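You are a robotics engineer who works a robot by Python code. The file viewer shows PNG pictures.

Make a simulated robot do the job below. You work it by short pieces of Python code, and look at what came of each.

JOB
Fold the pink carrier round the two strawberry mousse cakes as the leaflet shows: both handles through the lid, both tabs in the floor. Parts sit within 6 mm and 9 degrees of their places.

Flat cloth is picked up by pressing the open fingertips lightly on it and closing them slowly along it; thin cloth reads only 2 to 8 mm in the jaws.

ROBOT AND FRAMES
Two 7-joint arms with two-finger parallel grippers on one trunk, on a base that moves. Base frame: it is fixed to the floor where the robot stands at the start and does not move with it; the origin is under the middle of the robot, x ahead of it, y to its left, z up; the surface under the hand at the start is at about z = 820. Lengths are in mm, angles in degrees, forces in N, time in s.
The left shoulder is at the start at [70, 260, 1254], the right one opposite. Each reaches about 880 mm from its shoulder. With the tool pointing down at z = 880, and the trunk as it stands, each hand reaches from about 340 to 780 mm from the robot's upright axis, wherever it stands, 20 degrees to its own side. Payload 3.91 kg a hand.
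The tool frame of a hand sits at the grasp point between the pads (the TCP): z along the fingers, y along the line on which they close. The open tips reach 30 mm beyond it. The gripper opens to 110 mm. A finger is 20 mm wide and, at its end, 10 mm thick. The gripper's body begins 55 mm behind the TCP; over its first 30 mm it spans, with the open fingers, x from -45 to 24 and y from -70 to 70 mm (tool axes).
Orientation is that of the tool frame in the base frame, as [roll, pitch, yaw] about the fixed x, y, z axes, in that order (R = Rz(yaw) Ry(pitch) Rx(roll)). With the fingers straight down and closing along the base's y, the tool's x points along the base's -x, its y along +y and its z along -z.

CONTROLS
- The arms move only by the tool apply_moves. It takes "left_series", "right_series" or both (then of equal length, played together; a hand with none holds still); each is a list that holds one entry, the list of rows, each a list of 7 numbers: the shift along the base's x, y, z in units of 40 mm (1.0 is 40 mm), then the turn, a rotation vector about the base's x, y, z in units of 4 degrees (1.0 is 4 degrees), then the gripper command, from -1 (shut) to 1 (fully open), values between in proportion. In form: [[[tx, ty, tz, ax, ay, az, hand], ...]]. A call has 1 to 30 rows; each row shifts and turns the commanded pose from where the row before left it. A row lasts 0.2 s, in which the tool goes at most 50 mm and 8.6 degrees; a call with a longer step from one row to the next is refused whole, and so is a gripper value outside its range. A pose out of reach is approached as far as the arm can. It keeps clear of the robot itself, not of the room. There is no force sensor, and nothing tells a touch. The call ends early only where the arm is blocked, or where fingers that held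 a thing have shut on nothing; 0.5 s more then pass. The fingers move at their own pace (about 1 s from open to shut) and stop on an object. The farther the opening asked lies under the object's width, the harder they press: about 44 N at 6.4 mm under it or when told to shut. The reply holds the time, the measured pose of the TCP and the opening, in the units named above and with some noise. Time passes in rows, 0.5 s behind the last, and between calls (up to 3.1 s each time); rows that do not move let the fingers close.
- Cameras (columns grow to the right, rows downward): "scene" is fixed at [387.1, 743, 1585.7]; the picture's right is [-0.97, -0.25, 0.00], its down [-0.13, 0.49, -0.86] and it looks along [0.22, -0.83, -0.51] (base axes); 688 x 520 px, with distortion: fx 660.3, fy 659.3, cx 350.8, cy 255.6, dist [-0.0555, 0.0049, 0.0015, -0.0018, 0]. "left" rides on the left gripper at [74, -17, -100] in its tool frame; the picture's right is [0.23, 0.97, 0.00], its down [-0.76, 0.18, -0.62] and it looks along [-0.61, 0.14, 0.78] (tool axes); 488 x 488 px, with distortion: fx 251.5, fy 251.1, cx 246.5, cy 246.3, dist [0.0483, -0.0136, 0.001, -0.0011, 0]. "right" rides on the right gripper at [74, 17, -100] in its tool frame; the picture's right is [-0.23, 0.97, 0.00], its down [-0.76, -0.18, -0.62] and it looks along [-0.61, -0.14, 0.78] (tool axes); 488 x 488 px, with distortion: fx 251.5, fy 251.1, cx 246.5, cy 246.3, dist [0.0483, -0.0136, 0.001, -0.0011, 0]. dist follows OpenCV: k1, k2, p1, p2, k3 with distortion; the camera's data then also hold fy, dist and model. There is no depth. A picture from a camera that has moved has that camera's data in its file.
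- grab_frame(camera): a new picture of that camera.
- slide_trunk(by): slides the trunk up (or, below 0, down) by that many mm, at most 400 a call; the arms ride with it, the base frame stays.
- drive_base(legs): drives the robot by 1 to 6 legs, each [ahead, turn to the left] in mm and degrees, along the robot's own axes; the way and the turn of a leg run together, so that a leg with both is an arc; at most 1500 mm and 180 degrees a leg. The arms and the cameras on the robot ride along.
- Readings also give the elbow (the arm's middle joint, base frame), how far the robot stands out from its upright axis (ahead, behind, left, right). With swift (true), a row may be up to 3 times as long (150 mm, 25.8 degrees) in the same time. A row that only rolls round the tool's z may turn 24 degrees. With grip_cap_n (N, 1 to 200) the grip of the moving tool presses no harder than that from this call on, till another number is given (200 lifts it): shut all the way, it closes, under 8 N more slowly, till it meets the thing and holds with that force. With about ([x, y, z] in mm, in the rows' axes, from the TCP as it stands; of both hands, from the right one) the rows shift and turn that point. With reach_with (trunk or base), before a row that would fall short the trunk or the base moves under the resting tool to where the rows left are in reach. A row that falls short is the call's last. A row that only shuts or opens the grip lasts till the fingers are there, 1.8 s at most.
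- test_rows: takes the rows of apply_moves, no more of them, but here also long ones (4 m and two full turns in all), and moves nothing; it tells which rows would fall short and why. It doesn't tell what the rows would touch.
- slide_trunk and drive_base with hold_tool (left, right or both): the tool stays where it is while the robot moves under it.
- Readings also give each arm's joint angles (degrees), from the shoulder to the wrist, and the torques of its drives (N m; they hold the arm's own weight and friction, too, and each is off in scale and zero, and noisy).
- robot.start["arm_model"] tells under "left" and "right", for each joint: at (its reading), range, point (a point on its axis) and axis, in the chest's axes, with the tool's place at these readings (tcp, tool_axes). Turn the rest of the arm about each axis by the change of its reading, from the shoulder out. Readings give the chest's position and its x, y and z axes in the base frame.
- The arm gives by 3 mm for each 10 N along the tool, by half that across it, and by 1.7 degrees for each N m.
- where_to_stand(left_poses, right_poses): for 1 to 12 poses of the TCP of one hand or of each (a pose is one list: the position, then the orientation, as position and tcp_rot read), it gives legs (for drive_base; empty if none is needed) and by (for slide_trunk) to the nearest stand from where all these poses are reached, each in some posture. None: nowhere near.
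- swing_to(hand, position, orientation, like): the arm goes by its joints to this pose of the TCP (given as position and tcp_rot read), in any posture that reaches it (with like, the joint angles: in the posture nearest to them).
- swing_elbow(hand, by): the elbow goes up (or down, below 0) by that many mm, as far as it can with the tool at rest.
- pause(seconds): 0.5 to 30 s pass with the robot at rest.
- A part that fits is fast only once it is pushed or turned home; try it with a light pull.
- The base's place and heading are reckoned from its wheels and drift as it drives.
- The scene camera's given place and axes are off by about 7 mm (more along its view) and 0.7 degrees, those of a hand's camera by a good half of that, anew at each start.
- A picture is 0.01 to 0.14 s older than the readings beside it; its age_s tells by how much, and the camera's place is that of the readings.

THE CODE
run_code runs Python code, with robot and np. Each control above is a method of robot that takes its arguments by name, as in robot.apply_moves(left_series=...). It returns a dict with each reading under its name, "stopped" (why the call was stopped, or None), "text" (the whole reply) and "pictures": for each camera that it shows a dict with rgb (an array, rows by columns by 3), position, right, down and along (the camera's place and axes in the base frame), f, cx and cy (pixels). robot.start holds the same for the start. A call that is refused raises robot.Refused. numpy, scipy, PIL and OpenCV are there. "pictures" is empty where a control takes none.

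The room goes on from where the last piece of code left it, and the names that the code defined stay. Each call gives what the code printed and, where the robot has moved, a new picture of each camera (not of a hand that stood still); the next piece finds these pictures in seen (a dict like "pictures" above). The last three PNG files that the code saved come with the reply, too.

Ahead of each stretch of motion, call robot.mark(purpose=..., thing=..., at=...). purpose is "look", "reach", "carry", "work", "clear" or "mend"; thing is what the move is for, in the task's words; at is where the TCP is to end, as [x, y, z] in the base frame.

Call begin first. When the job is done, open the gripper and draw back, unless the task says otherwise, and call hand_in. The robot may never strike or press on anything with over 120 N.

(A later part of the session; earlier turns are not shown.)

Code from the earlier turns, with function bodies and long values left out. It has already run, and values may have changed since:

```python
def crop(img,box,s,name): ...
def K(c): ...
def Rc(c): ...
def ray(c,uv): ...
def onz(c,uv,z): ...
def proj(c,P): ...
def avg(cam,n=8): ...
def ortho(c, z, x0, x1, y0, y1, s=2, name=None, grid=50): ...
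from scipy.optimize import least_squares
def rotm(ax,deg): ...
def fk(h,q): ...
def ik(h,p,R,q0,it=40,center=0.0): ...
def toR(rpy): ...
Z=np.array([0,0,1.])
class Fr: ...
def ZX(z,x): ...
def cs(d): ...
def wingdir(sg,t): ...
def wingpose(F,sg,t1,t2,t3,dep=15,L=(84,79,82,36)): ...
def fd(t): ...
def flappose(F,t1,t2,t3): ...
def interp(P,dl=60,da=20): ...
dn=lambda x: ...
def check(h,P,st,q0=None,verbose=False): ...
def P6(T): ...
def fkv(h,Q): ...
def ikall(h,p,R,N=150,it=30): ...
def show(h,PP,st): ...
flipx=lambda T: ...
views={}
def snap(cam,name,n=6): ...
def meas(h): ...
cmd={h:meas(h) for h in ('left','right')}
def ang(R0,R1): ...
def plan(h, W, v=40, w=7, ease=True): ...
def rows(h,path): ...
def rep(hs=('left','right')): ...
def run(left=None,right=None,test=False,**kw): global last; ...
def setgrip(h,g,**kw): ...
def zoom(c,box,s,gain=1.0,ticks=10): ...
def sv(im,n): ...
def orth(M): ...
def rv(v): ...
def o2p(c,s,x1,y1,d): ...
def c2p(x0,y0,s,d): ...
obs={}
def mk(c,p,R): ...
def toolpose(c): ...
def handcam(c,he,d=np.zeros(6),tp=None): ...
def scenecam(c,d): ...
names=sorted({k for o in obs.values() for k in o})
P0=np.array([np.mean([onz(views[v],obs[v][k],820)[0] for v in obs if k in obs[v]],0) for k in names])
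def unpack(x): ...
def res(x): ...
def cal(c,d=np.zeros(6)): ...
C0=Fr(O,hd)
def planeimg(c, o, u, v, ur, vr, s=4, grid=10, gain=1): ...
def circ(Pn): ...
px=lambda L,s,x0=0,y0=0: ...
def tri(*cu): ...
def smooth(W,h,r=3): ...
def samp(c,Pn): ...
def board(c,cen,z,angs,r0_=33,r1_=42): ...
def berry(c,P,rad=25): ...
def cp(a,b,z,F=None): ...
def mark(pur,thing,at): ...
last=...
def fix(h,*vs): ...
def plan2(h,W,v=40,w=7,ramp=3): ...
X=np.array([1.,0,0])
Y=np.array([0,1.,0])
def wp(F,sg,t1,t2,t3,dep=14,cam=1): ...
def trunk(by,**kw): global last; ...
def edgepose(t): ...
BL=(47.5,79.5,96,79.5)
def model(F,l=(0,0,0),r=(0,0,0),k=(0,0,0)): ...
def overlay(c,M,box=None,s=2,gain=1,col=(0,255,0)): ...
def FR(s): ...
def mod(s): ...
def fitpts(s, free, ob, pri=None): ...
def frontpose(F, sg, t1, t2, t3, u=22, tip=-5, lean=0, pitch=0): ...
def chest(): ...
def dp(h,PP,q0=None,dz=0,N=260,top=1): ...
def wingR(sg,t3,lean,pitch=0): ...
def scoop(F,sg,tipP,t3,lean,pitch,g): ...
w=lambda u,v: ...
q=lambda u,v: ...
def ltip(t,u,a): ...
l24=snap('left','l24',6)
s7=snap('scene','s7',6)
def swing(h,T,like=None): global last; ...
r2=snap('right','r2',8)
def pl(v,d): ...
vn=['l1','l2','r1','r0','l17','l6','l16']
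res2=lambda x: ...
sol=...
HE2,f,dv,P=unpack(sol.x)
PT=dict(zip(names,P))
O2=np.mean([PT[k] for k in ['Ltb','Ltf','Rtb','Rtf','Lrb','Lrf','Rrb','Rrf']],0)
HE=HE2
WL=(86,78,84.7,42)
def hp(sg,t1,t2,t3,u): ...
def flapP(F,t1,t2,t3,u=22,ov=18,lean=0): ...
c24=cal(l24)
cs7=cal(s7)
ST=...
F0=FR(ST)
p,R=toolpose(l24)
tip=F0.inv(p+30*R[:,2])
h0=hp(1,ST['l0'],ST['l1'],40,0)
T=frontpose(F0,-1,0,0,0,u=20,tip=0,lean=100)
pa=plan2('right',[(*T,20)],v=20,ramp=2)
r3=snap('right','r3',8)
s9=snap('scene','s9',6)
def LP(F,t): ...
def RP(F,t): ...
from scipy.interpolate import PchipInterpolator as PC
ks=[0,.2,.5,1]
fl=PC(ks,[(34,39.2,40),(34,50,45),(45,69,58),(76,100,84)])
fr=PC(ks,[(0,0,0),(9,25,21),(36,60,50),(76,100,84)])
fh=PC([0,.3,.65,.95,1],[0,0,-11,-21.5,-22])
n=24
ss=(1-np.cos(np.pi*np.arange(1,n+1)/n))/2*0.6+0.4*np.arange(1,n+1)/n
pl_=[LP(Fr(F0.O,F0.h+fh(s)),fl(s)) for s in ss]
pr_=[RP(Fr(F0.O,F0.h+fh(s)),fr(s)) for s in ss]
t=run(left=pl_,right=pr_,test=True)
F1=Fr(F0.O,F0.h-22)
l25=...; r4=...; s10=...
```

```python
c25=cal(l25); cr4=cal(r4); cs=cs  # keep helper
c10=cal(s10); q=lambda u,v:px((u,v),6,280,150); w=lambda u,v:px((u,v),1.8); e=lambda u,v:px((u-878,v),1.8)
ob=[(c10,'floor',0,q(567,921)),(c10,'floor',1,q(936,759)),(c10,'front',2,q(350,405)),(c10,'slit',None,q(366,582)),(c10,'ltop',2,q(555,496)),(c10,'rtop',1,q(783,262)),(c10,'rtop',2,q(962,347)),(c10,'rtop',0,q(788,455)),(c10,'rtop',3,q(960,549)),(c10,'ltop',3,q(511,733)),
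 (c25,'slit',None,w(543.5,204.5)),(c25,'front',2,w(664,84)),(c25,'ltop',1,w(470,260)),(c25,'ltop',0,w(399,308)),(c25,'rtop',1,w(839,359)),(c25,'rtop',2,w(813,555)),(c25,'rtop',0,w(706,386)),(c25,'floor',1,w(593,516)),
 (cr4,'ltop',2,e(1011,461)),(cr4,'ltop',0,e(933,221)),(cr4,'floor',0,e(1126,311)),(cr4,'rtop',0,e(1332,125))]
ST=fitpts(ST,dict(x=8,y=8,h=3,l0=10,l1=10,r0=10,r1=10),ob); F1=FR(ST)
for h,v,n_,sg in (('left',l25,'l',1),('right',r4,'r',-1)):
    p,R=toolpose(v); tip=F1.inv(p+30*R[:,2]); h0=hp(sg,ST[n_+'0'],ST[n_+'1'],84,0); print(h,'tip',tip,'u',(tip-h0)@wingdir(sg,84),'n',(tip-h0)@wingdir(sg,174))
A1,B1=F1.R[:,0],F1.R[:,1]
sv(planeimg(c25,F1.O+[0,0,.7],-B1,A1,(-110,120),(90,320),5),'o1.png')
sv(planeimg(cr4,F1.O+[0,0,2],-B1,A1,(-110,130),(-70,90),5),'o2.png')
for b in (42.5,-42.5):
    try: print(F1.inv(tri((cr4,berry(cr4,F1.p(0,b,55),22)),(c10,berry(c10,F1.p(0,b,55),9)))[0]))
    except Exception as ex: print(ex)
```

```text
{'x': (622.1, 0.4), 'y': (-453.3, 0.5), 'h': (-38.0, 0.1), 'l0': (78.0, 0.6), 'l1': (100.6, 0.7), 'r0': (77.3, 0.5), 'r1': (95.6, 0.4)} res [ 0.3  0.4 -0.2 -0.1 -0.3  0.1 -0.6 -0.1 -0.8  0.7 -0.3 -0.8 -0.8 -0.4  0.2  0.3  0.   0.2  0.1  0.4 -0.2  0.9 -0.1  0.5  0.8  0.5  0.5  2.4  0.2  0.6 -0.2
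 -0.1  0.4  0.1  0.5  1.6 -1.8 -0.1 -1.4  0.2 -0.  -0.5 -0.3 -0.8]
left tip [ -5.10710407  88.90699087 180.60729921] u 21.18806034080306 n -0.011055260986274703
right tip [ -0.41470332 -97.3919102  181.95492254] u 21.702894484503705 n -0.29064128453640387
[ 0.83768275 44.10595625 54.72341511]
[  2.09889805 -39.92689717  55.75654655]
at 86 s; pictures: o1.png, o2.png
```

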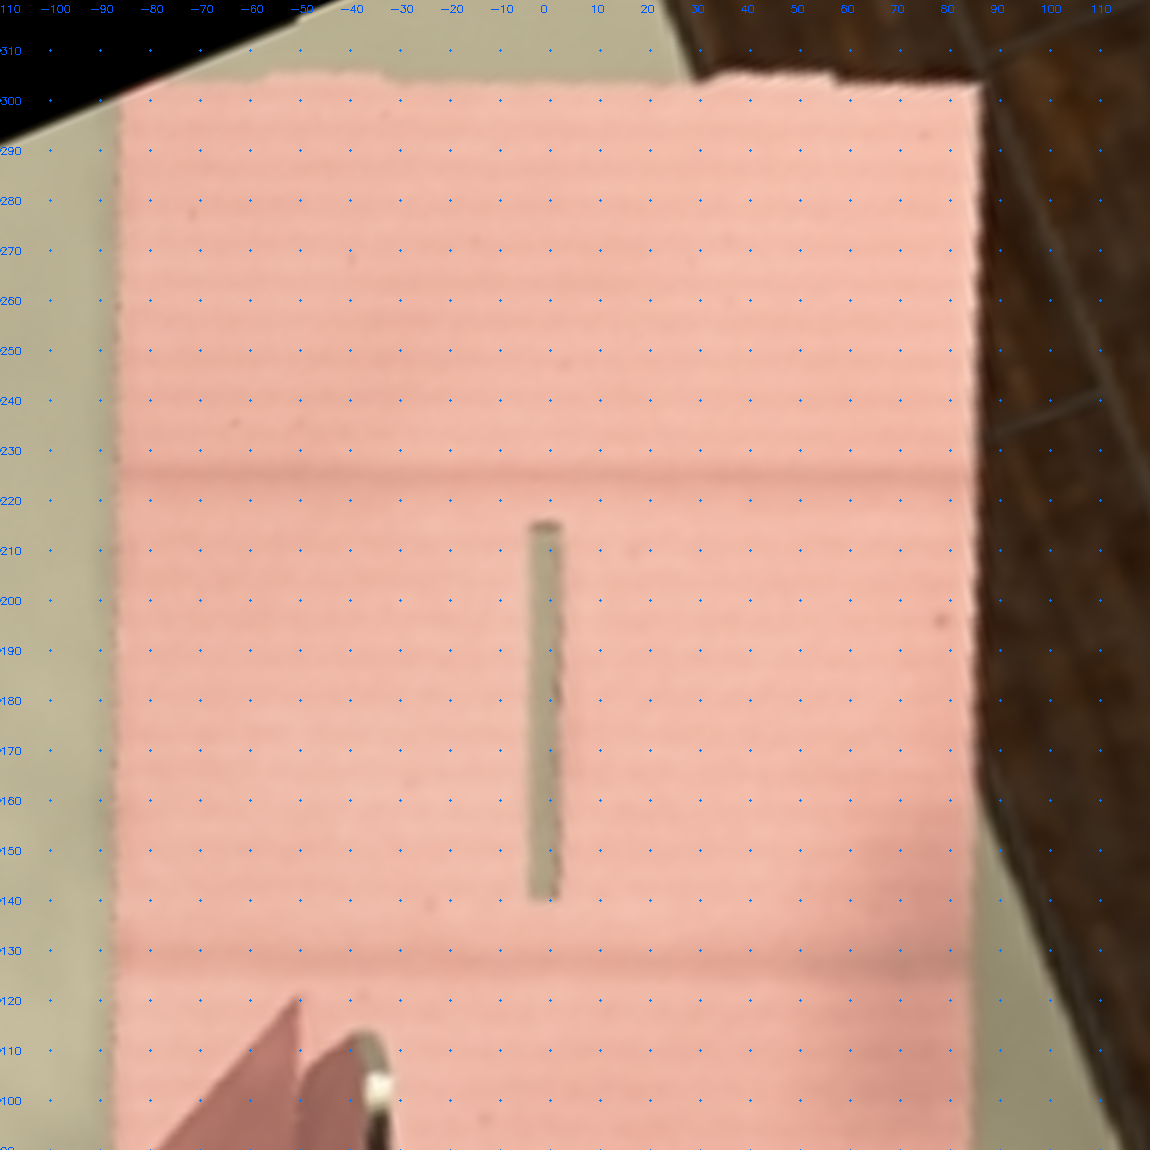

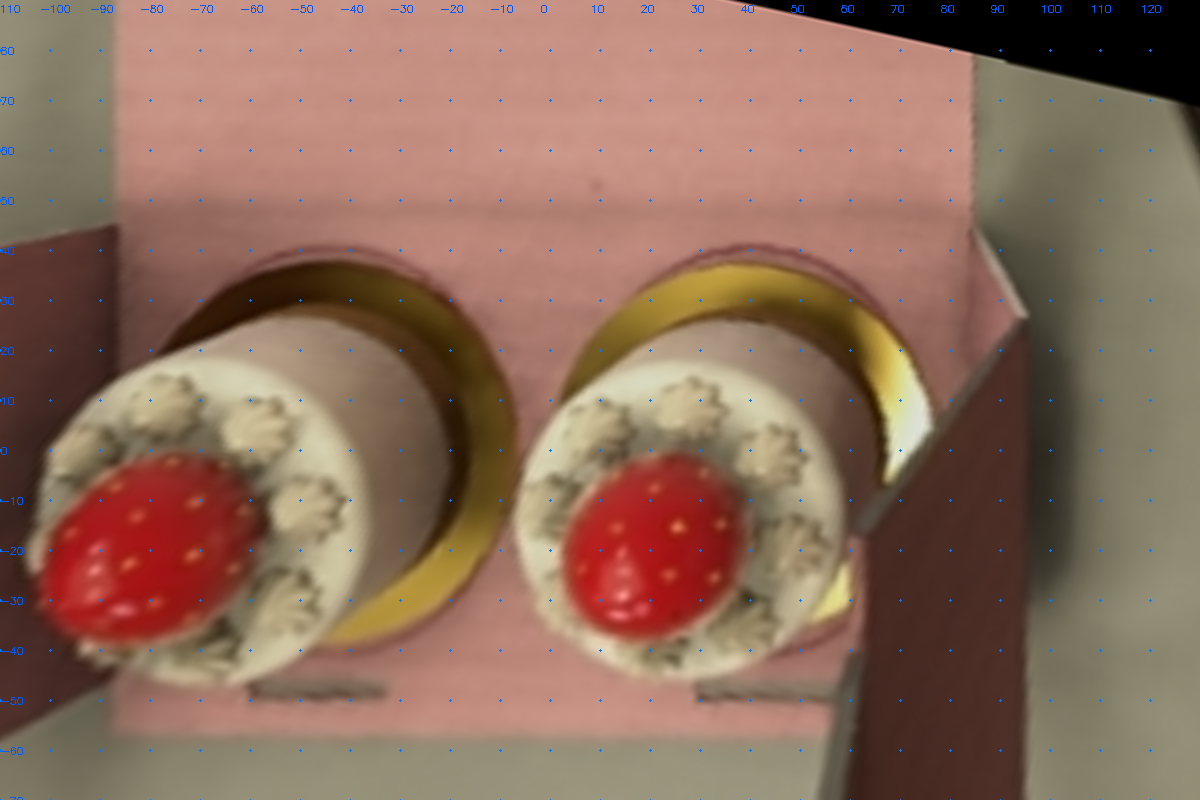

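```python
BL=(47.5,80,96.7,79)
ST['x'],ST['y']=(F1.O+B1*1.2)[:2]; F1=FR(ST)
def LP(F,t,g=0): return (*frontpose(F,1,*t,u=21.3,tip=-5.5,lean=50),g)
def RP(F,t,g=0): return (*frontpose(F,-1,*t,u=21.2,tip=-0.3,lean=100),g)
def chain(F,h,T=None):
    sg=1 if h=='left' else -1; p,R=T or cmd[h]; tip=F.inv(p+30*R[:,2]); n=F.R.T@R[:,1]; n=n*np.sign(-n[1]*sg+n[2]*.3)
    t3=np.degrees(np.arctan2(n[2],sg*n[1]))%360-90; q=tip-21.3*wingdir(sg,t3); x,z=sg*q[1]-WL[0],q[2]
    e=np.arccos(np.clip((x*x+z*z-WL[1]**2-WL[2]**2)/(2*WL[1]*WL[2]),-1,1)); t1=np.arctan2(z,x)-np.arctan2(WL[2]*np.sin(e),WL[1]+WL[2]*np.cos(e))
    return np.degrees(t1),np.degrees(t1+e),t3
def ease(n): i=np.arange(1,n+1)/n; return (1-np.cos(np.pi*i))/2*0.6+0.4*i
F1c=Fr(F1.O,F0.h-22)
t0=chain(F1c,'left'); print(t0,chain(F1c,'right'),LP(F1c,t0)[0]-cmd['left'][0])
fl=PC([0,.35,.65,1],[t0,(72,145,74),(76,176,68),(101,176,78)])
pl_=[LP(F1c,fl(s)) for s in ease(20)]
t=run(left=pl_,test=True)
if 'short' not in t['text']:
    mark('work','left top and handle of the pink carrier',pl_[-1][0])
    run(left=pl_)
    ST.update(l0=101,l1=176,l2=78)
    r5=snap('right','r5',6); l26=snap('left','l26',6); s11=snap('scene','s11',6)
    sv(np.hstack([overlay(cal(l26),mod(ST),(0,0,488,330),1.8),overlay(cal(r5),mod(ST),(0,0,488,330),1.8,1.4)]),'o1.png'); sv(overlay(cal(s11),mod(ST),(280,150,490,330),6),'o2.png')
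```

```text
(np.float64(78.60825114176806), np.float64(102.05610917674909), np.float64(84.00000000000003)) (np.float64(72.83230876192322), np.float64(98.47104820705813), np.float64(84.0)) [ 0.18036275 -0.14281828  0.        ]
20 rows: every row is in reach
left t 91.2 p [ 599.5 -439.9  946.9] err [-1.3  0.3  0.4] [ 0.3 -0.3 -0. ] gap 0.9 q [ 109.   18. -116.  124.  -40.  -31.  -18.] elb [ 570. -102. 1262.] chest 1151.8
at 91 s; pictures: scene, left, o1.png, o2.png
```

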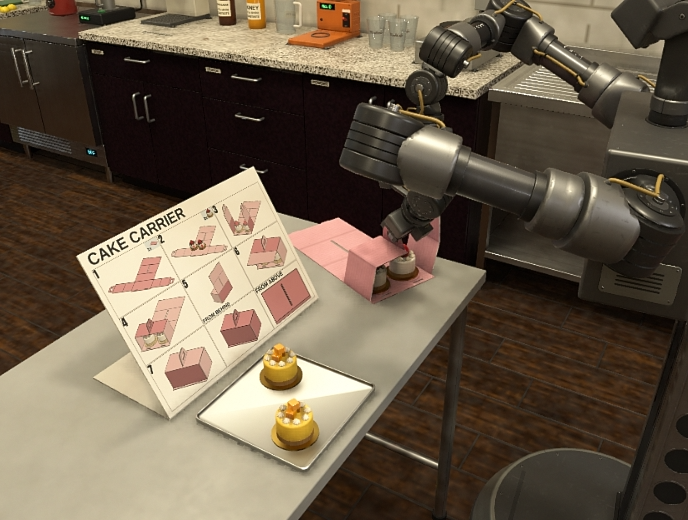

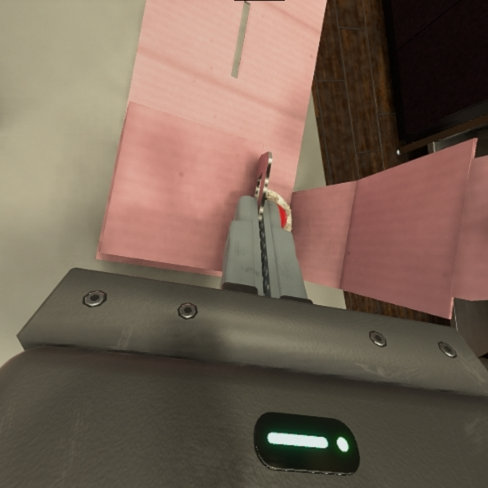

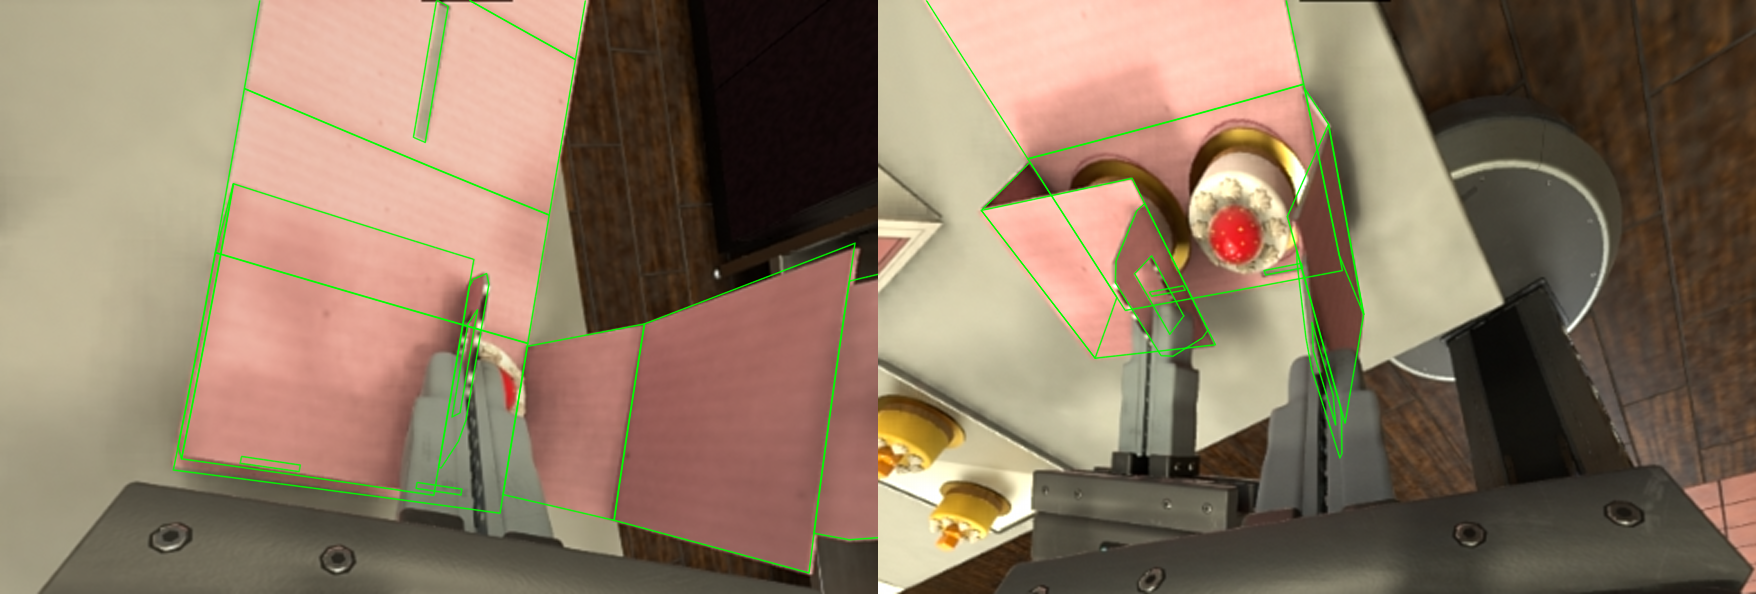

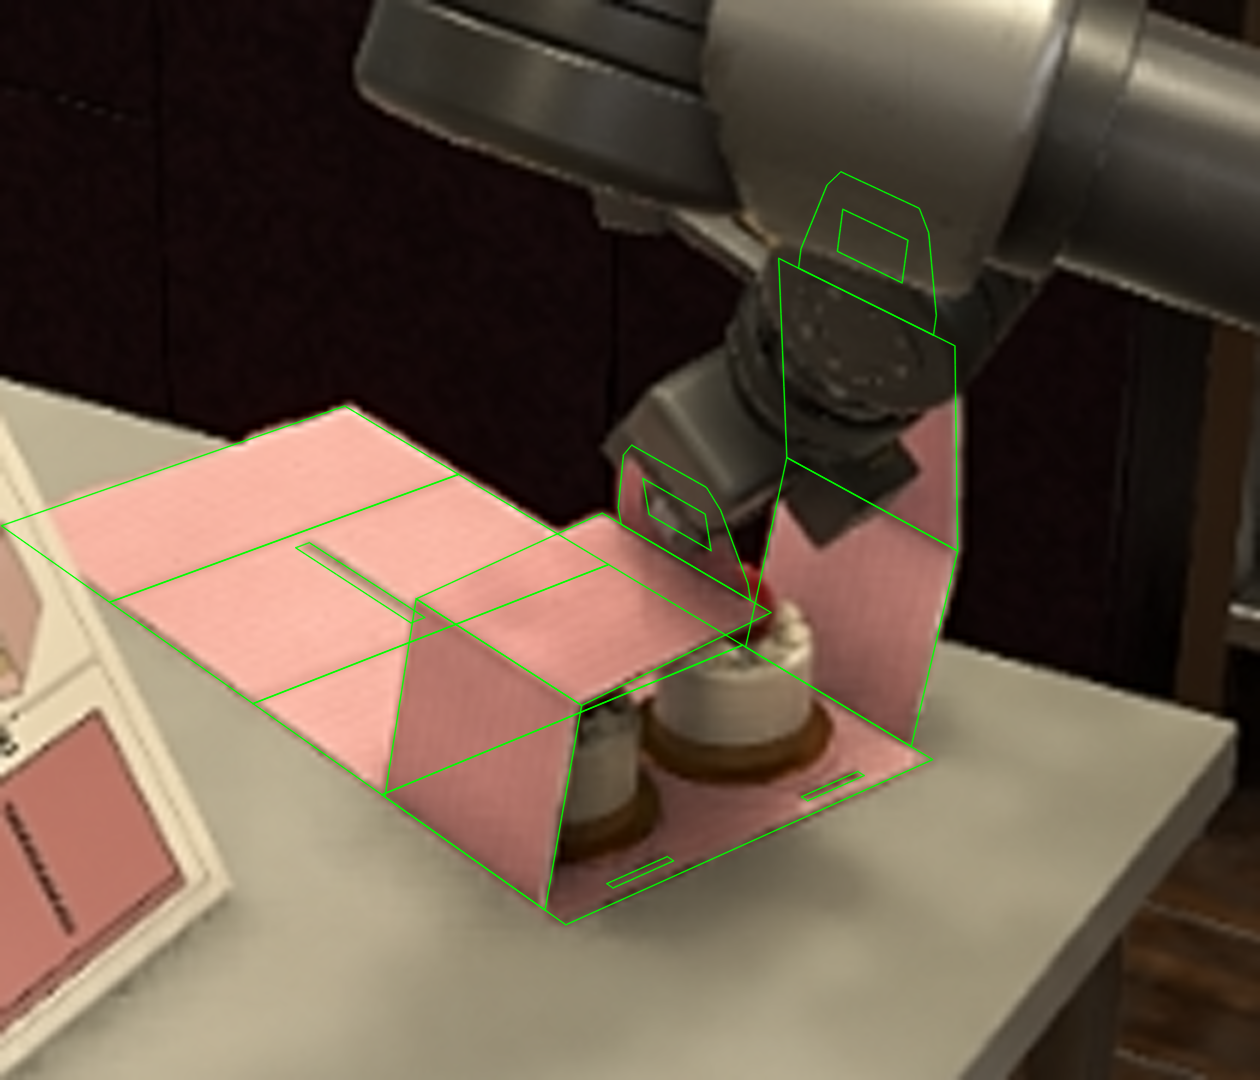

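```python
fl=PC([0,1],[(101,176,78),(82,163,82)])
pl_=[LP(F1c,fl(s)) for s in ease(5)]; pl_.append(LP(F1c,fl(1),90))
mark('clear','left top and handle of the pink carrier',pl_[-1][0])
run(left=pl_)
ST.update(l0=82,l1=163,l2=82)
def look(n,box=(0,0,488,330),gr=1.4,sbox=(280,150,490,330)):
    global cl,cr,cc
    cl=cal(snap('left','L%d'%n,6)); cr=cal(snap('right','R%d'%n,6)); cc=cal(snap('scene','S%d'%n,6)); draw(box,gr,sbox)
def draw(box=(0,0,488,330),gr=1.4,sbox=(280,150,490,330)):
    sv(np.hstack([overlay(cl,mod(ST),box,2),overlay(cr,mod(ST),box,2,gr)]),'o1.png'); sv(overlay(cc,mod(ST),sbox,6),'o2.png')
look(27)
```

```text
left t 93.3 p [ 617.1 -419.9  965.7] err [ 0.  -0.2 -0.9] [ 0.4 -0.1 -0.3] gap 90.1 q [ 114.   20. -117.  124.  -43.  -28.  -20.] elb [ 561.  -89. 1286.] chest 1151.3
at 93 s; pictures: scene, left, o1.png, o2.png
```

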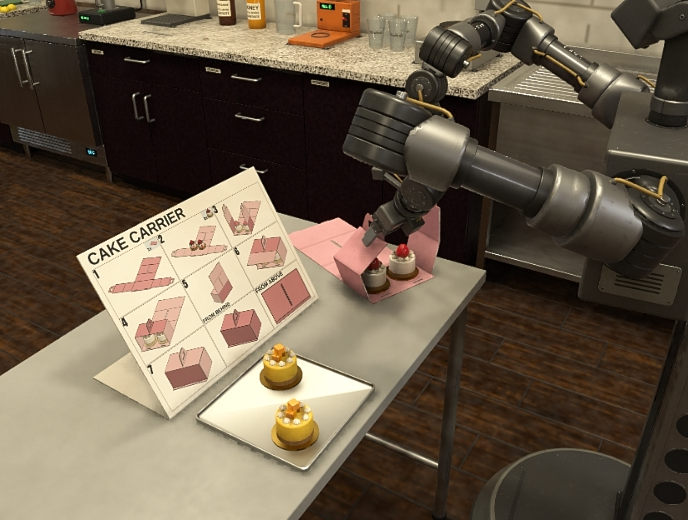

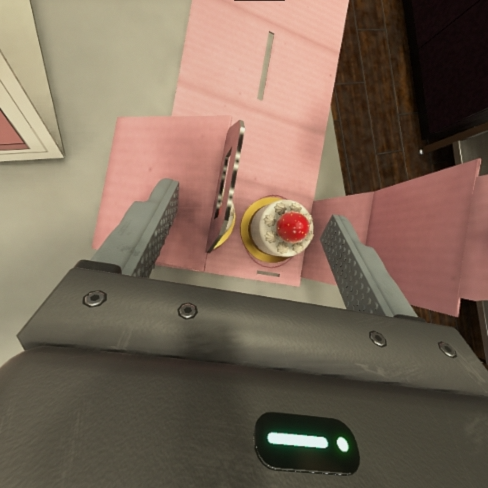

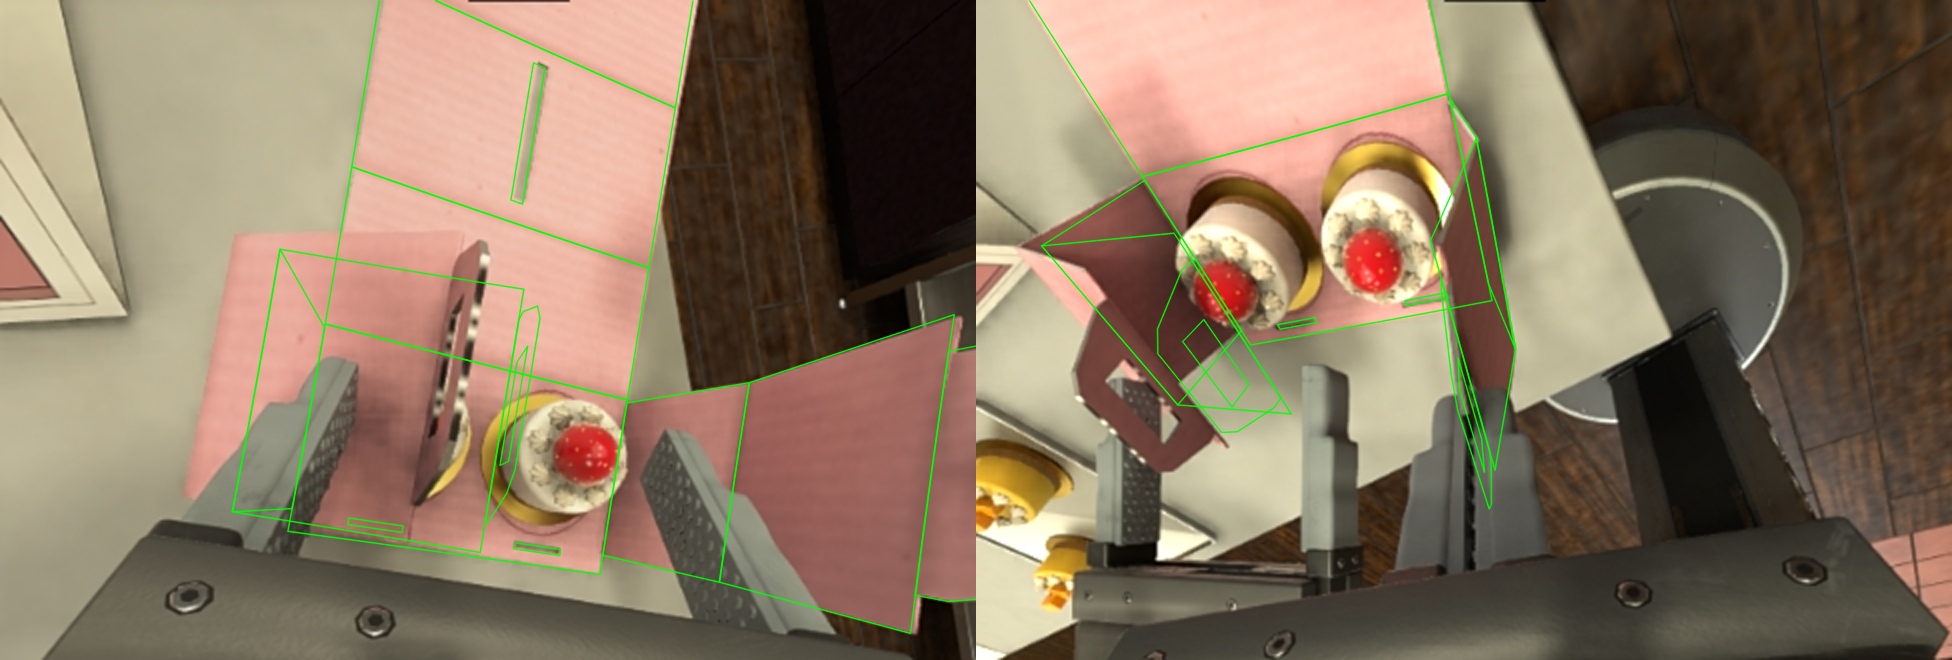

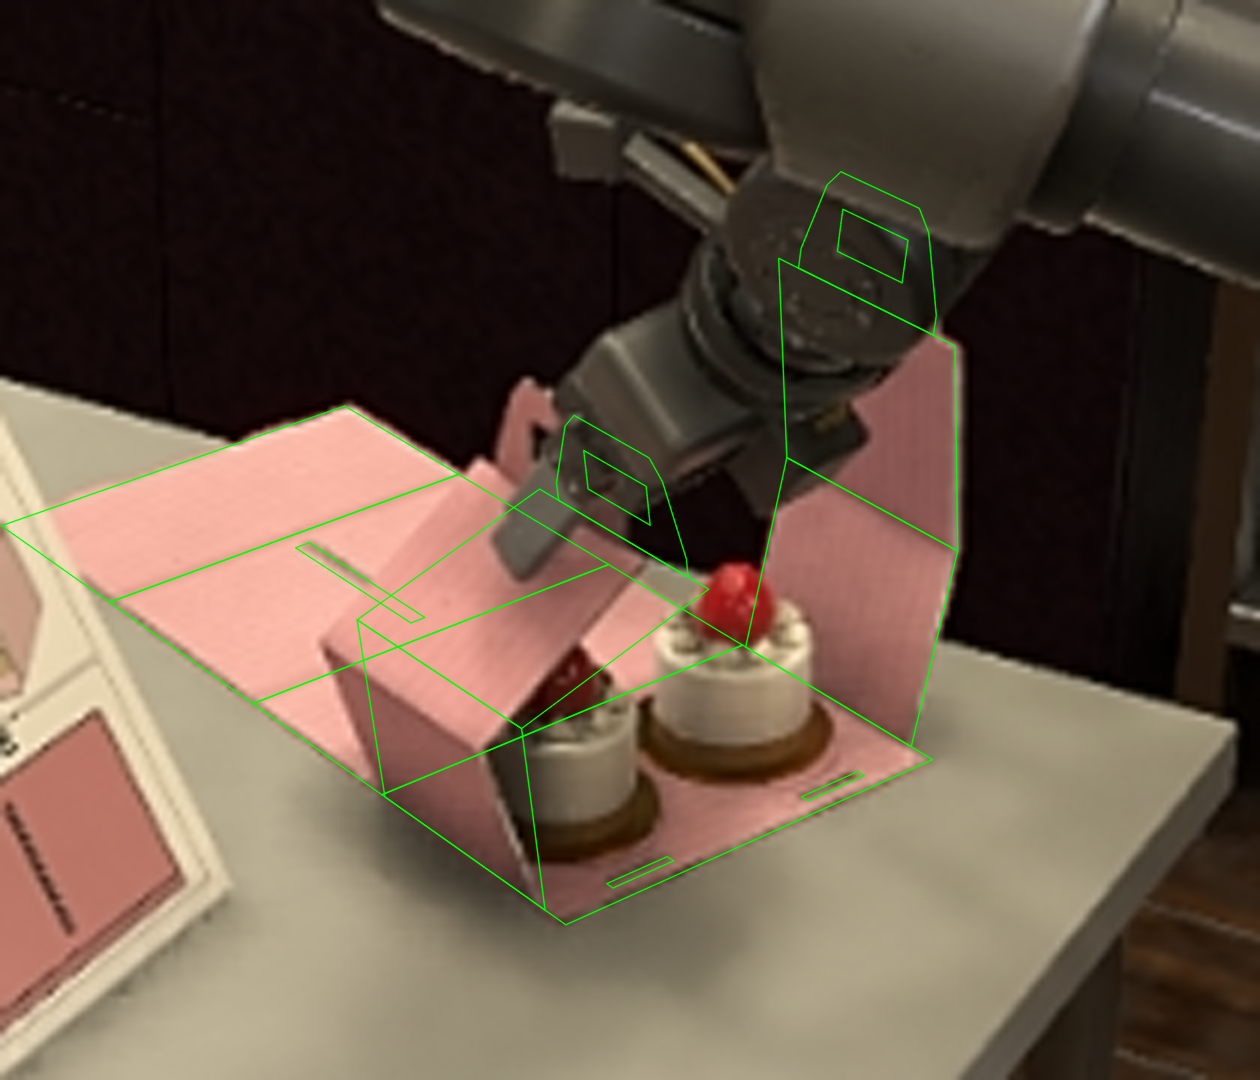

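```python
q=lambda u,v:px((u,v),6,280,150); w=lambda u,v:px((u,v),2); e=lambda u,v:px((u-976,v),2)
ob=[(cc,'ltop',0,q(320,643)),(cc,'ltop',3,q(478,751)),(cc,'ltop',1,q(477,459)),(cc,'ltop',2,q(644,563)),(cc,'lhan',3,q(527,378)),(cl,'ltop',0,w(235,235)),(cl,'ltop',1,w(463,231)),(cl,'ltop',3,w(186,494)),(cl,'lhan',3,w(484,253)),(cl,'lhan',2,w(483,241)),(cr,'ltop',0,e(1020,249)),(cr,'ltop',2,e(1228,447)),(cr,'lhan',3,e(1078,394)),(cr,'lhan',4,e(1152,470))]
ST=fitpts(ST,dict(l0=20,l1=20,l2=20),ob)
p,R=toolpose(cl); 
for x in (10,-10):
  tp=F1.inv(p+R@[x,-54,30]); h1=hp(1,ST['l0'],ST['l1'],0,0); print(tp,(tp-h1)@wingdir(1,ST['l1']-90))
print(hp(1,ST['l0'],ST['l1'],0,0))
```

```text
{'l0': (70.9, 0.2), 'l1': (143.7, 0.4), 'l2': (90.7, 0.7)} res [ 0.5 -0.2  1.4  0.2  0.3 -0.3  0.7 -0.9 -0.1 -0.6 -0.2  2.6 -1.7  0.9 -0.1  5.3  0.2  1.2 -1.4  0.9 -0.  -0.1  0.6  1.  -0.7  2.3  1.8  2.5]
[  2.94853836  75.84537478 121.87882624] 17.70246115849445
[-12.38757448  74.31557674 109.13271465] 6.522200874607279
[  0.          43.30542845 123.80493016]
at 93 s; pictures: none, as the robot has not moved
```

```python
def holdP(F,a,b,z,lean,g): 
    c,s=cs(lean); R=ZX([c,0,-s],[0,0,1]); return (*F.T(np.array([a,b,z])-30*R[:,2],R),g)
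pl_=plan2('left',smooth([holdP(F1,-55,22,148,38,110),holdP(F1,-75,5,140,8,110)],'left',20),v=20,w=5,ramp=2)
t0=chain(F1c,'right')
fr=PC([0,.35,.65,1],[t0,(70,145,74),(75,176,68),(101,176,78)])
pr_=[RP(F1c,t0)]*3+[RP(F1c,fr(s)) for s in ease(20)]
t=run(left=pl_,right=pr_,test=True)
if 'short' not in t['text']:
    mark('work','right top and handle of the pink carrier',pr_[-1][0])
    run(left=pl_,right=pr_)
    ST.update(r0=101,r1=176,r2=78); look(28)
```

```text
23 rows: left hand would fall short: row 7, 8, 9, 10 (row 7: joint 3, 4 at its end (1 is at the shoulder); short by 8.0 mm and 5.0 degrees; the last pose is in reach with the trunk moved by 50.0 mm; with reach_with the robot looks for a place from which the rows are in reach)
at 93 s; pictures: scene
```

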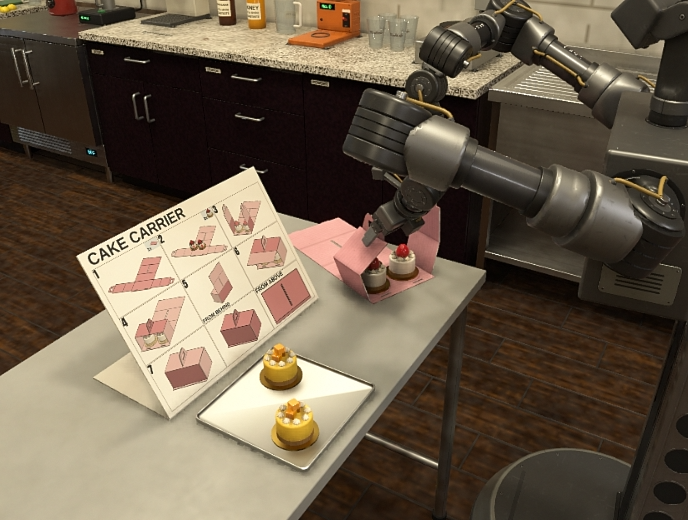

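```python
for ln in (8,14):
    W=[holdP(F1,-45,22,145,42,110),holdP(F1,-70,5,155,34,110),holdP(F1,-10,0,138,24,110),holdP(F1,-15,0,115,18,110),holdP(F1,-15,0,91,ln,110),holdP(F1,-42,0,93,ln,110),holdP(F1,-42,80,95,ln,110),holdP(F1,-30,160,100,ln+20,110)]
    run(left=W,test=True)
```

```text
8 rows: left hand would fall short: row 2, 5, 6, 7, 8 (row 2: joint 4 at its end (1 is at the shoulder); short by 8.0 mm and 2.0 degrees; another posture of the arm reaches the last pose; with reach_with the robot looks for a place from which the rows are in reach)
8 rows: left hand would fall short: row 2, 8 (row 2: joint 4 at its end (1 is at the shoulder); short by 8.0 mm and 2.0 degrees; another posture of the arm reaches the last pose; with reach_with the robot looks for a place from which the rows are in reach)
at 93 s; pictures: scene
```

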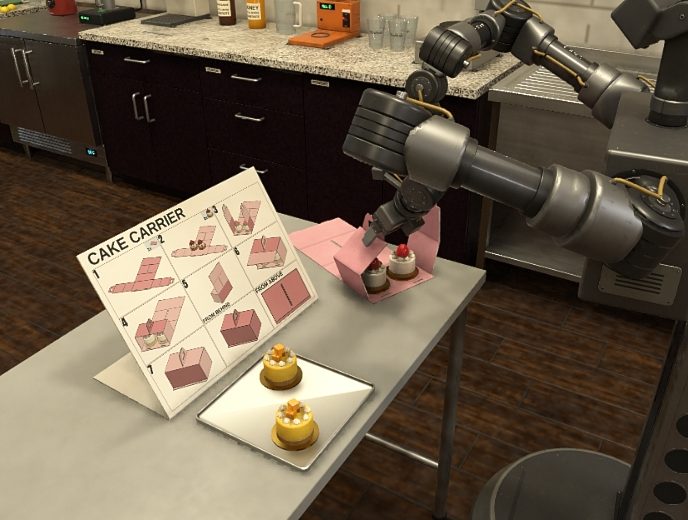

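```python
for dz in (0,50,90):
    print('dz',dz)
    ln=10
    dp('left',[holdP(F1,-70,15,150,34,110),holdP(F1,-10,0,138,24,110),holdP(F1,-15,0,91,ln,110),holdP(F1,-50,0,93,ln,110),holdP(F1,-50,80,95,ln,110),holdP(F1,-50,160,95,ln,110)],np.array(last['left_joint angles']),dz)
    print()
    dp('right',[RP(F1c,(101,176,78))]+[flapP(F1,0,0,0,ov=-25)]+[flapP(F1,*t) for t in [(0,0,0),(45,45,45),(90,100,100),(90,135,135),(90,180,180),(90,180,225),(90,180,270)]],None,dz)
```

```text
dz 0
none at 0

28.0 [ 109.    5. -111.   87.  -56.   24.   26.] elbow(C0) [ -62. -286.  443.]
32.0 [ 41.  28. -29.  51. -52.  36. 108.] elbow(C0) [-161. -463.   94.]
49.0 [ 45.  27. -43.  51. -35.  39. 119.] elbow(C0) [-146. -450.  103.]
36.0 [ 36.  29. -19.  88. -48.  11.  88.] elbow(C0) [-182. -473.   78.]
18.0 [ 24.  19.  -7. 126. -59. -14.  50.] elbow(C0) [-235. -428.   18.]
11.0 [ 26.  38. -42. 133. -20. -19.  10.] elbow(C0) [-242. -522.   62.]
17.0 [ 47.  43. -99. 127.  28. -13. -50.] elbow(C0) [-184. -538.  127.]
20.0 [  63.   38. -126.  124.   49.  -11.  -92.] elbow(C0) [-128. -507.  175.]
23.0 [  62.   40. -123.  121.   45.   -9. -134.] elbow(C0) [-134. -516.  173.]
dz 50
none at 0

27.0 [ 103.    4. -111.   86.  -56.   19.   24.] elbow(C0) [ -52. -284.  454.]
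27.0 [ 47.  24. -39.  29. -54.  49.  97.] elbow(C0) [-132. -428.  160.]
35.0 [ 47.  23. -52.  37. -30.  50. 118.] elbow(C0) [-134. -420.  154.]
32.0 [ 33.  25. -15.  82. -52.  13.  78.] elbow(C0) [-194. -454.  108.]
23.0 [ 17.  15.  -3. 121. -61. -11.  39.] elbow(C0) [-274. -404.   41.]
16.0 [ 16.  33. -35. 128. -24. -13.   0.] elbow(C0) [-288. -504.   75.]
24.0 [ 35.  42. -88. 120.  22.  -5. -53.] elbow(C0) [-224. -535.  136.]
28.0 [  53.   39. -117.  116.   43.   -5.  -92.] elbow(C0) [-159. -512.  181.]
31.0 [  53.   39. -116.  113.   42.   -3. -135.] elbow(C0) [-159. -514.  184.]
dz 90
4.0 [  85.   22. -141.  140.   69.  -78. -130.] elbow(C0) [-142.  353.  366.]
17.0 [  72.   22. -128.  127.   67.  -69. -139.] elbow(C0) [-158.  345.  295.]
15.0 [  45.   26. -110.  116.   68.  -40. -157.] elbow(C0) [-255.  357.  166.]
8.0 [  43.   27. -113.  122.   76.  -38. -164.] elbow(C0) [-269.  365.  159.]
23.0 [  48.   40. -112.  121.   61.  -34. -146.] elbow(C0) [-285.  437.  209.]
29.0 [  52.   50. -108.  115.   47.  -26. -131.] elbow(C0) [-311.  485.  253.]

9.0 [ 111.   -4. -138.   88.  -25.   24.   37.] elbow(C0) [ -70. -240.  534.]
22.0 [ 48.  22. -59.  24. -28.  63. 116.] elbow(C0) [-132. -410.  192.]
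17.0 [ 50.  16. -67.  19. -10.  65. 131.] elbow(C0) [-124. -370.  191.]
35.0 [ 32.  25. -19.  76. -49.  17.  74.] elbow(C0) [-199. -454.  144.]
27.0 [ 14.  21. -12. 117. -48.  -6.  33.] elbow(C0) [-292. -441.   85.]
21.0 [ 17.  37. -46. 123. -13.  -8.  -5.] elbow(C0) [-287. -521.  125.]
31.0 [ 35.  40. -93. 113.  26.  -0. -53.] elbow(C0) [-223. -526.  168.]
35.0 [  43.   38. -107.  109.   37.    1.  -94.] elbow(C0) [-192. -513.  186.]
35.0 [  46.   38. -112.  106.   40.    3. -135.] elbow(C0) [-179. -509.  195.]
at 93 s; pictures: none, as the robot has not moved
```

```python
def yawP(F,a,b,z,lean,yaw,g):
    c,s=cs(lean); R=rotm(Z,yaw)@ZX([c,0,-s],[0,0,1]); return (*F.T(np.array([a,b,z])-30*R[:,2],R),g)
ln=14
W=[holdP(F1,-35,22,132,42,110),holdP(F1,-59,8,132,32,110),holdP(F1,-10,0,138,26,110),holdP(F1,-15,0,115,20,110),holdP(F1,-15,0,91,ln,110),holdP(F1,-42,0,93,ln,110),yawP(F1,-42,70,93,ln+3,-12,110),yawP(F1,-25,120,90,30,-40,110),yawP(F1,0,130,110,45,-70,110)]
run(left=W,test=True);
```

```text
9 rows: left hand would fall short: row 7, 8, 9 (row 7: joint 3, 5 at its end (1 is at the shoulder); short by 30.0 mm and 5.0 degrees; another posture of the arm reaches the last pose; with reach_with the robot looks for a place from which the rows are in reach)
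at 93 s; pictures: scene
```

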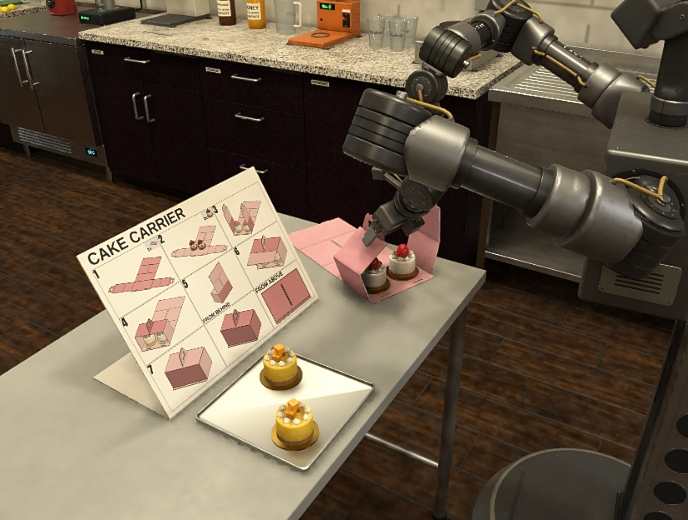

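```python
pl_=plan2('left',smooth([holdP(F1,-40,21,133,40,110),holdP(F1,-59,10,132,32,110)],'left',15),v=18,w=5,ramp=2)
t=run(left=pl_,right=pr_,test=True)
if 'short' not in t['text']:
    mark('work','right top and handle of the pink carrier',pr_[-1][0])
    run(left=pl_,right=pr_)
    ST.update(r0=101,r1=176,r2=78); look(28)
```

```text
23 rows: every row is in reach
left t 98.5 p [ 565.  -393.   968.5] err [ 2.5 -0.5 -0.1] [ 0.2  0.1 -0.1] gap 108.1 q [ 120.    0. -133.  144.  -57.  -67.   20.] elb [ 539. -217. 1322.] chest 1151.3
right t 98.5 p [ 628.1 -451.8  952. ] err [-0.3  1.4 -0.8] [-0.2 -0.1 -0. ] gap 0.7 q [ 105.    5. -104.   85.  -63.   21.   23.] elb [ 488. -717. 1245.] chest 1151.3
at 98 s; pictures: scene, right, left, o1.png, o2.png
```

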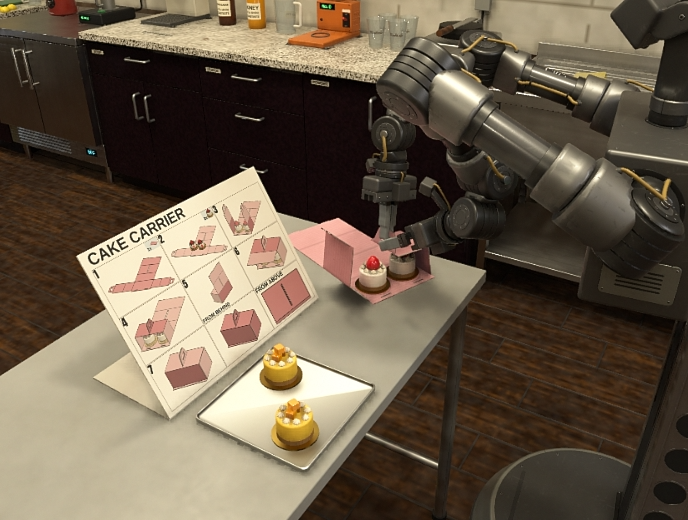

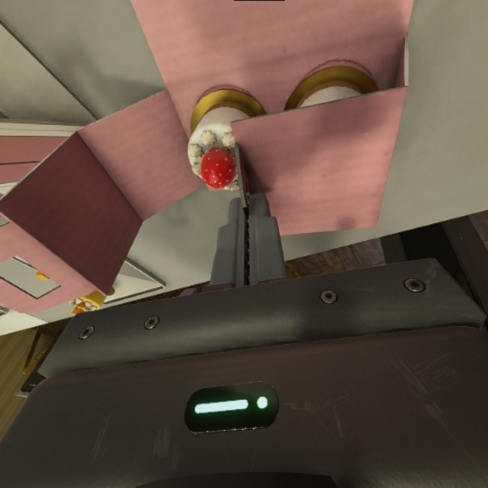

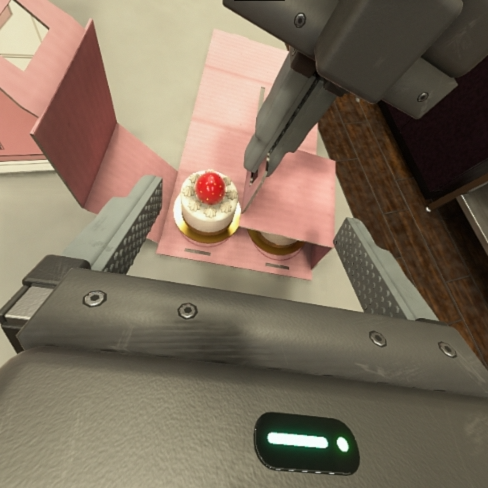

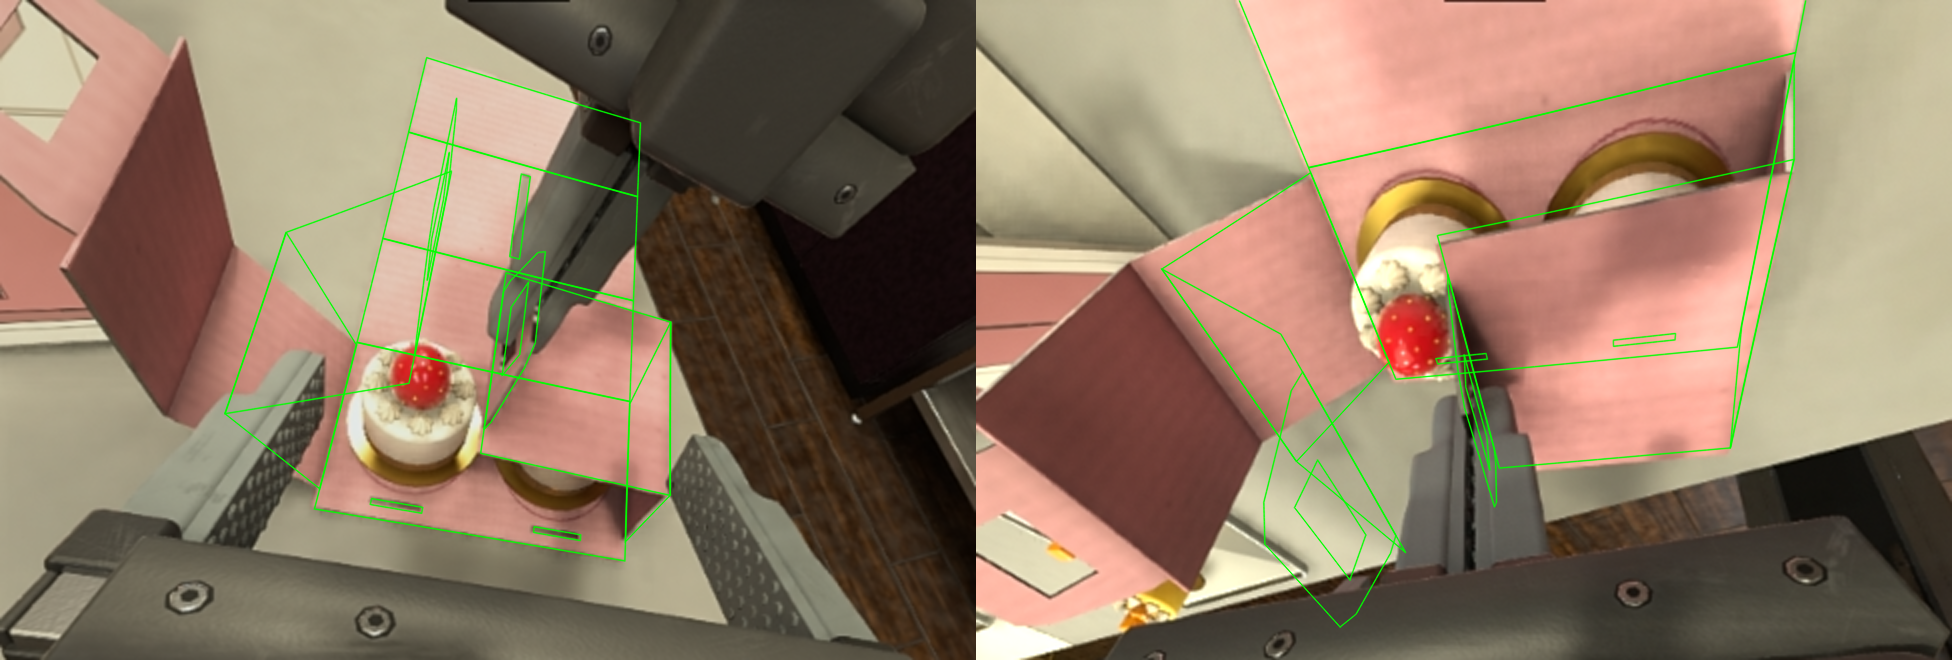

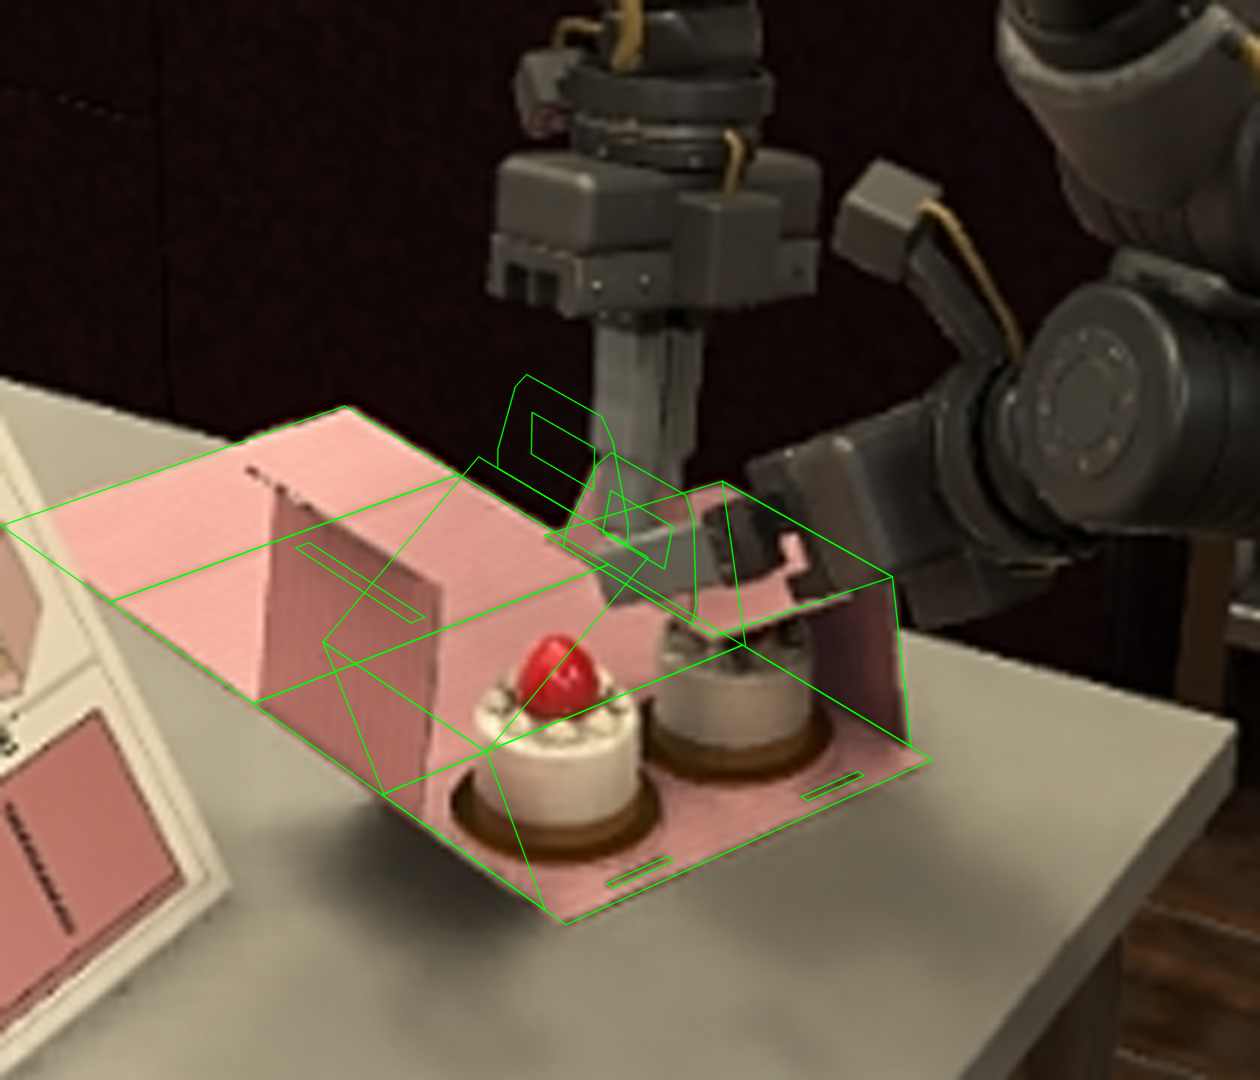

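```python
ob=[(cc,'ltop',1,q(275,485)),(cc,'ltop',2,q(445,585)),(cl,'ltop',0,w(235,246)),(cl,'ltop',1,w(184,38)),(cl,'ltop',2,w(63,267)),(cl,'ltop',3,w(166,414)),(cr,'ltop',0,e(1131,262)),(cr,'ltop',3,e(1261,441)),(cr,'ltop',2,e(1192,591)),(cl,'lhole',0,w(99,57)),(cl,'lhole',3,w(50,143))]
ST=fitpts(dict(ST,l0=40,l1=90,l2=40),dict(l0=20,l1=20,l2=20),ob)
def cornerP(F,c,lean,yaw,g,roll=0):
    # pose with the left finger's lower inner tip corner at c
    co,s=cs(lean); R=rotm(Z,yaw)@rotm(X,-roll)@ZX([co,0,-s],[0,0,1]); return (*F.T(np.array(c,float)-R@[-10,-g/2,30],R),g)
def topc(t1,t2,s,a,off=1): return np.array([a,WL[0],0])+WL[1]*wingdir(1,t1)+s*wingdir(1,t2)+off*wingdir(1,t2-90)
l0_,l1_=ST['l0'],ST['l1']
for t in [(l0_,l1_),(58,118),(76,151),(87,177)]: print(topc(*t,43,-17).round())
for lean,yaw0,roll in [(38,0,0),(42,5,10)]:
    W=[cornerP(F1,[-64,110,108],35,0,100),cornerP(F1,topc(l0_,l1_,40,-64,12),lean,yaw0,100,roll),cornerP(F1,topc(l0_,l1_,41,-17,10),lean,yaw0,100,roll),cornerP(F1,topc(58,118,43,-17),lean,-14,100,roll/2),cornerP(F1,topc(67,134,43,-17),lean,-19,100),cornerP(F1,topc(76,151,43,-17),lean,-19,100),cornerP(F1,topc(87,177,43,-17),lean,0,90)]
    run(left=W,test=True)
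    for p,R,g in W: print(F1.inv(p+R@[10,g/2,30]).round(),F1.inv(p+R@[-10,g/2,30]).round())
```

```text
{'l0': (48.3, 0.3), 'l1': (96.5, 0.2), 'l2': (42.1, 2.6)} res [ 0.6 -0.7  0.1  0.3 -1.  -1.   0.2 -0.4  1.7  1.7  0.1  2.1 -2.4 -2.   0.6  0.1 -1.2 -0.1 -0.  -0.4 -0.9  0.1]
[-17. 134. 101.]
[-17. 108. 105.]
[-17.  68.  97.]
[-17.  47.  81.]
7 rows: every row is in reach
[-53.  10. 124.] [-64.  10. 108.]
[-52.  45. 115.] [-64.  45.  99.]
[ -5.  43. 116.] [-17.  43. 100.]
[-29.   8. 120.] [-41.  11. 105.]
[-38. -11. 119.] [-50.  -7. 103.]
[-38. -31. 113.] [-50. -27.  97.]
[ -5. -43.  97.] [-17. -43.  81.]
7 rows: every row is in reach
[-53.  10. 124.] [-64.  10. 108.]
[-42.  51. 131.] [-55.  47. 117.]
[  5.  49. 132.] [ -8.  45. 117.]
[-28.   9. 128.] [-41.  11. 113.]
[-37. -12. 118.] [-50.  -7. 103.]
[-37. -31. 112.] [-50. -27.  97.]
[ -4. -43.  96.] [-17. -43.  81.]
at 98 s; pictures: scene
```

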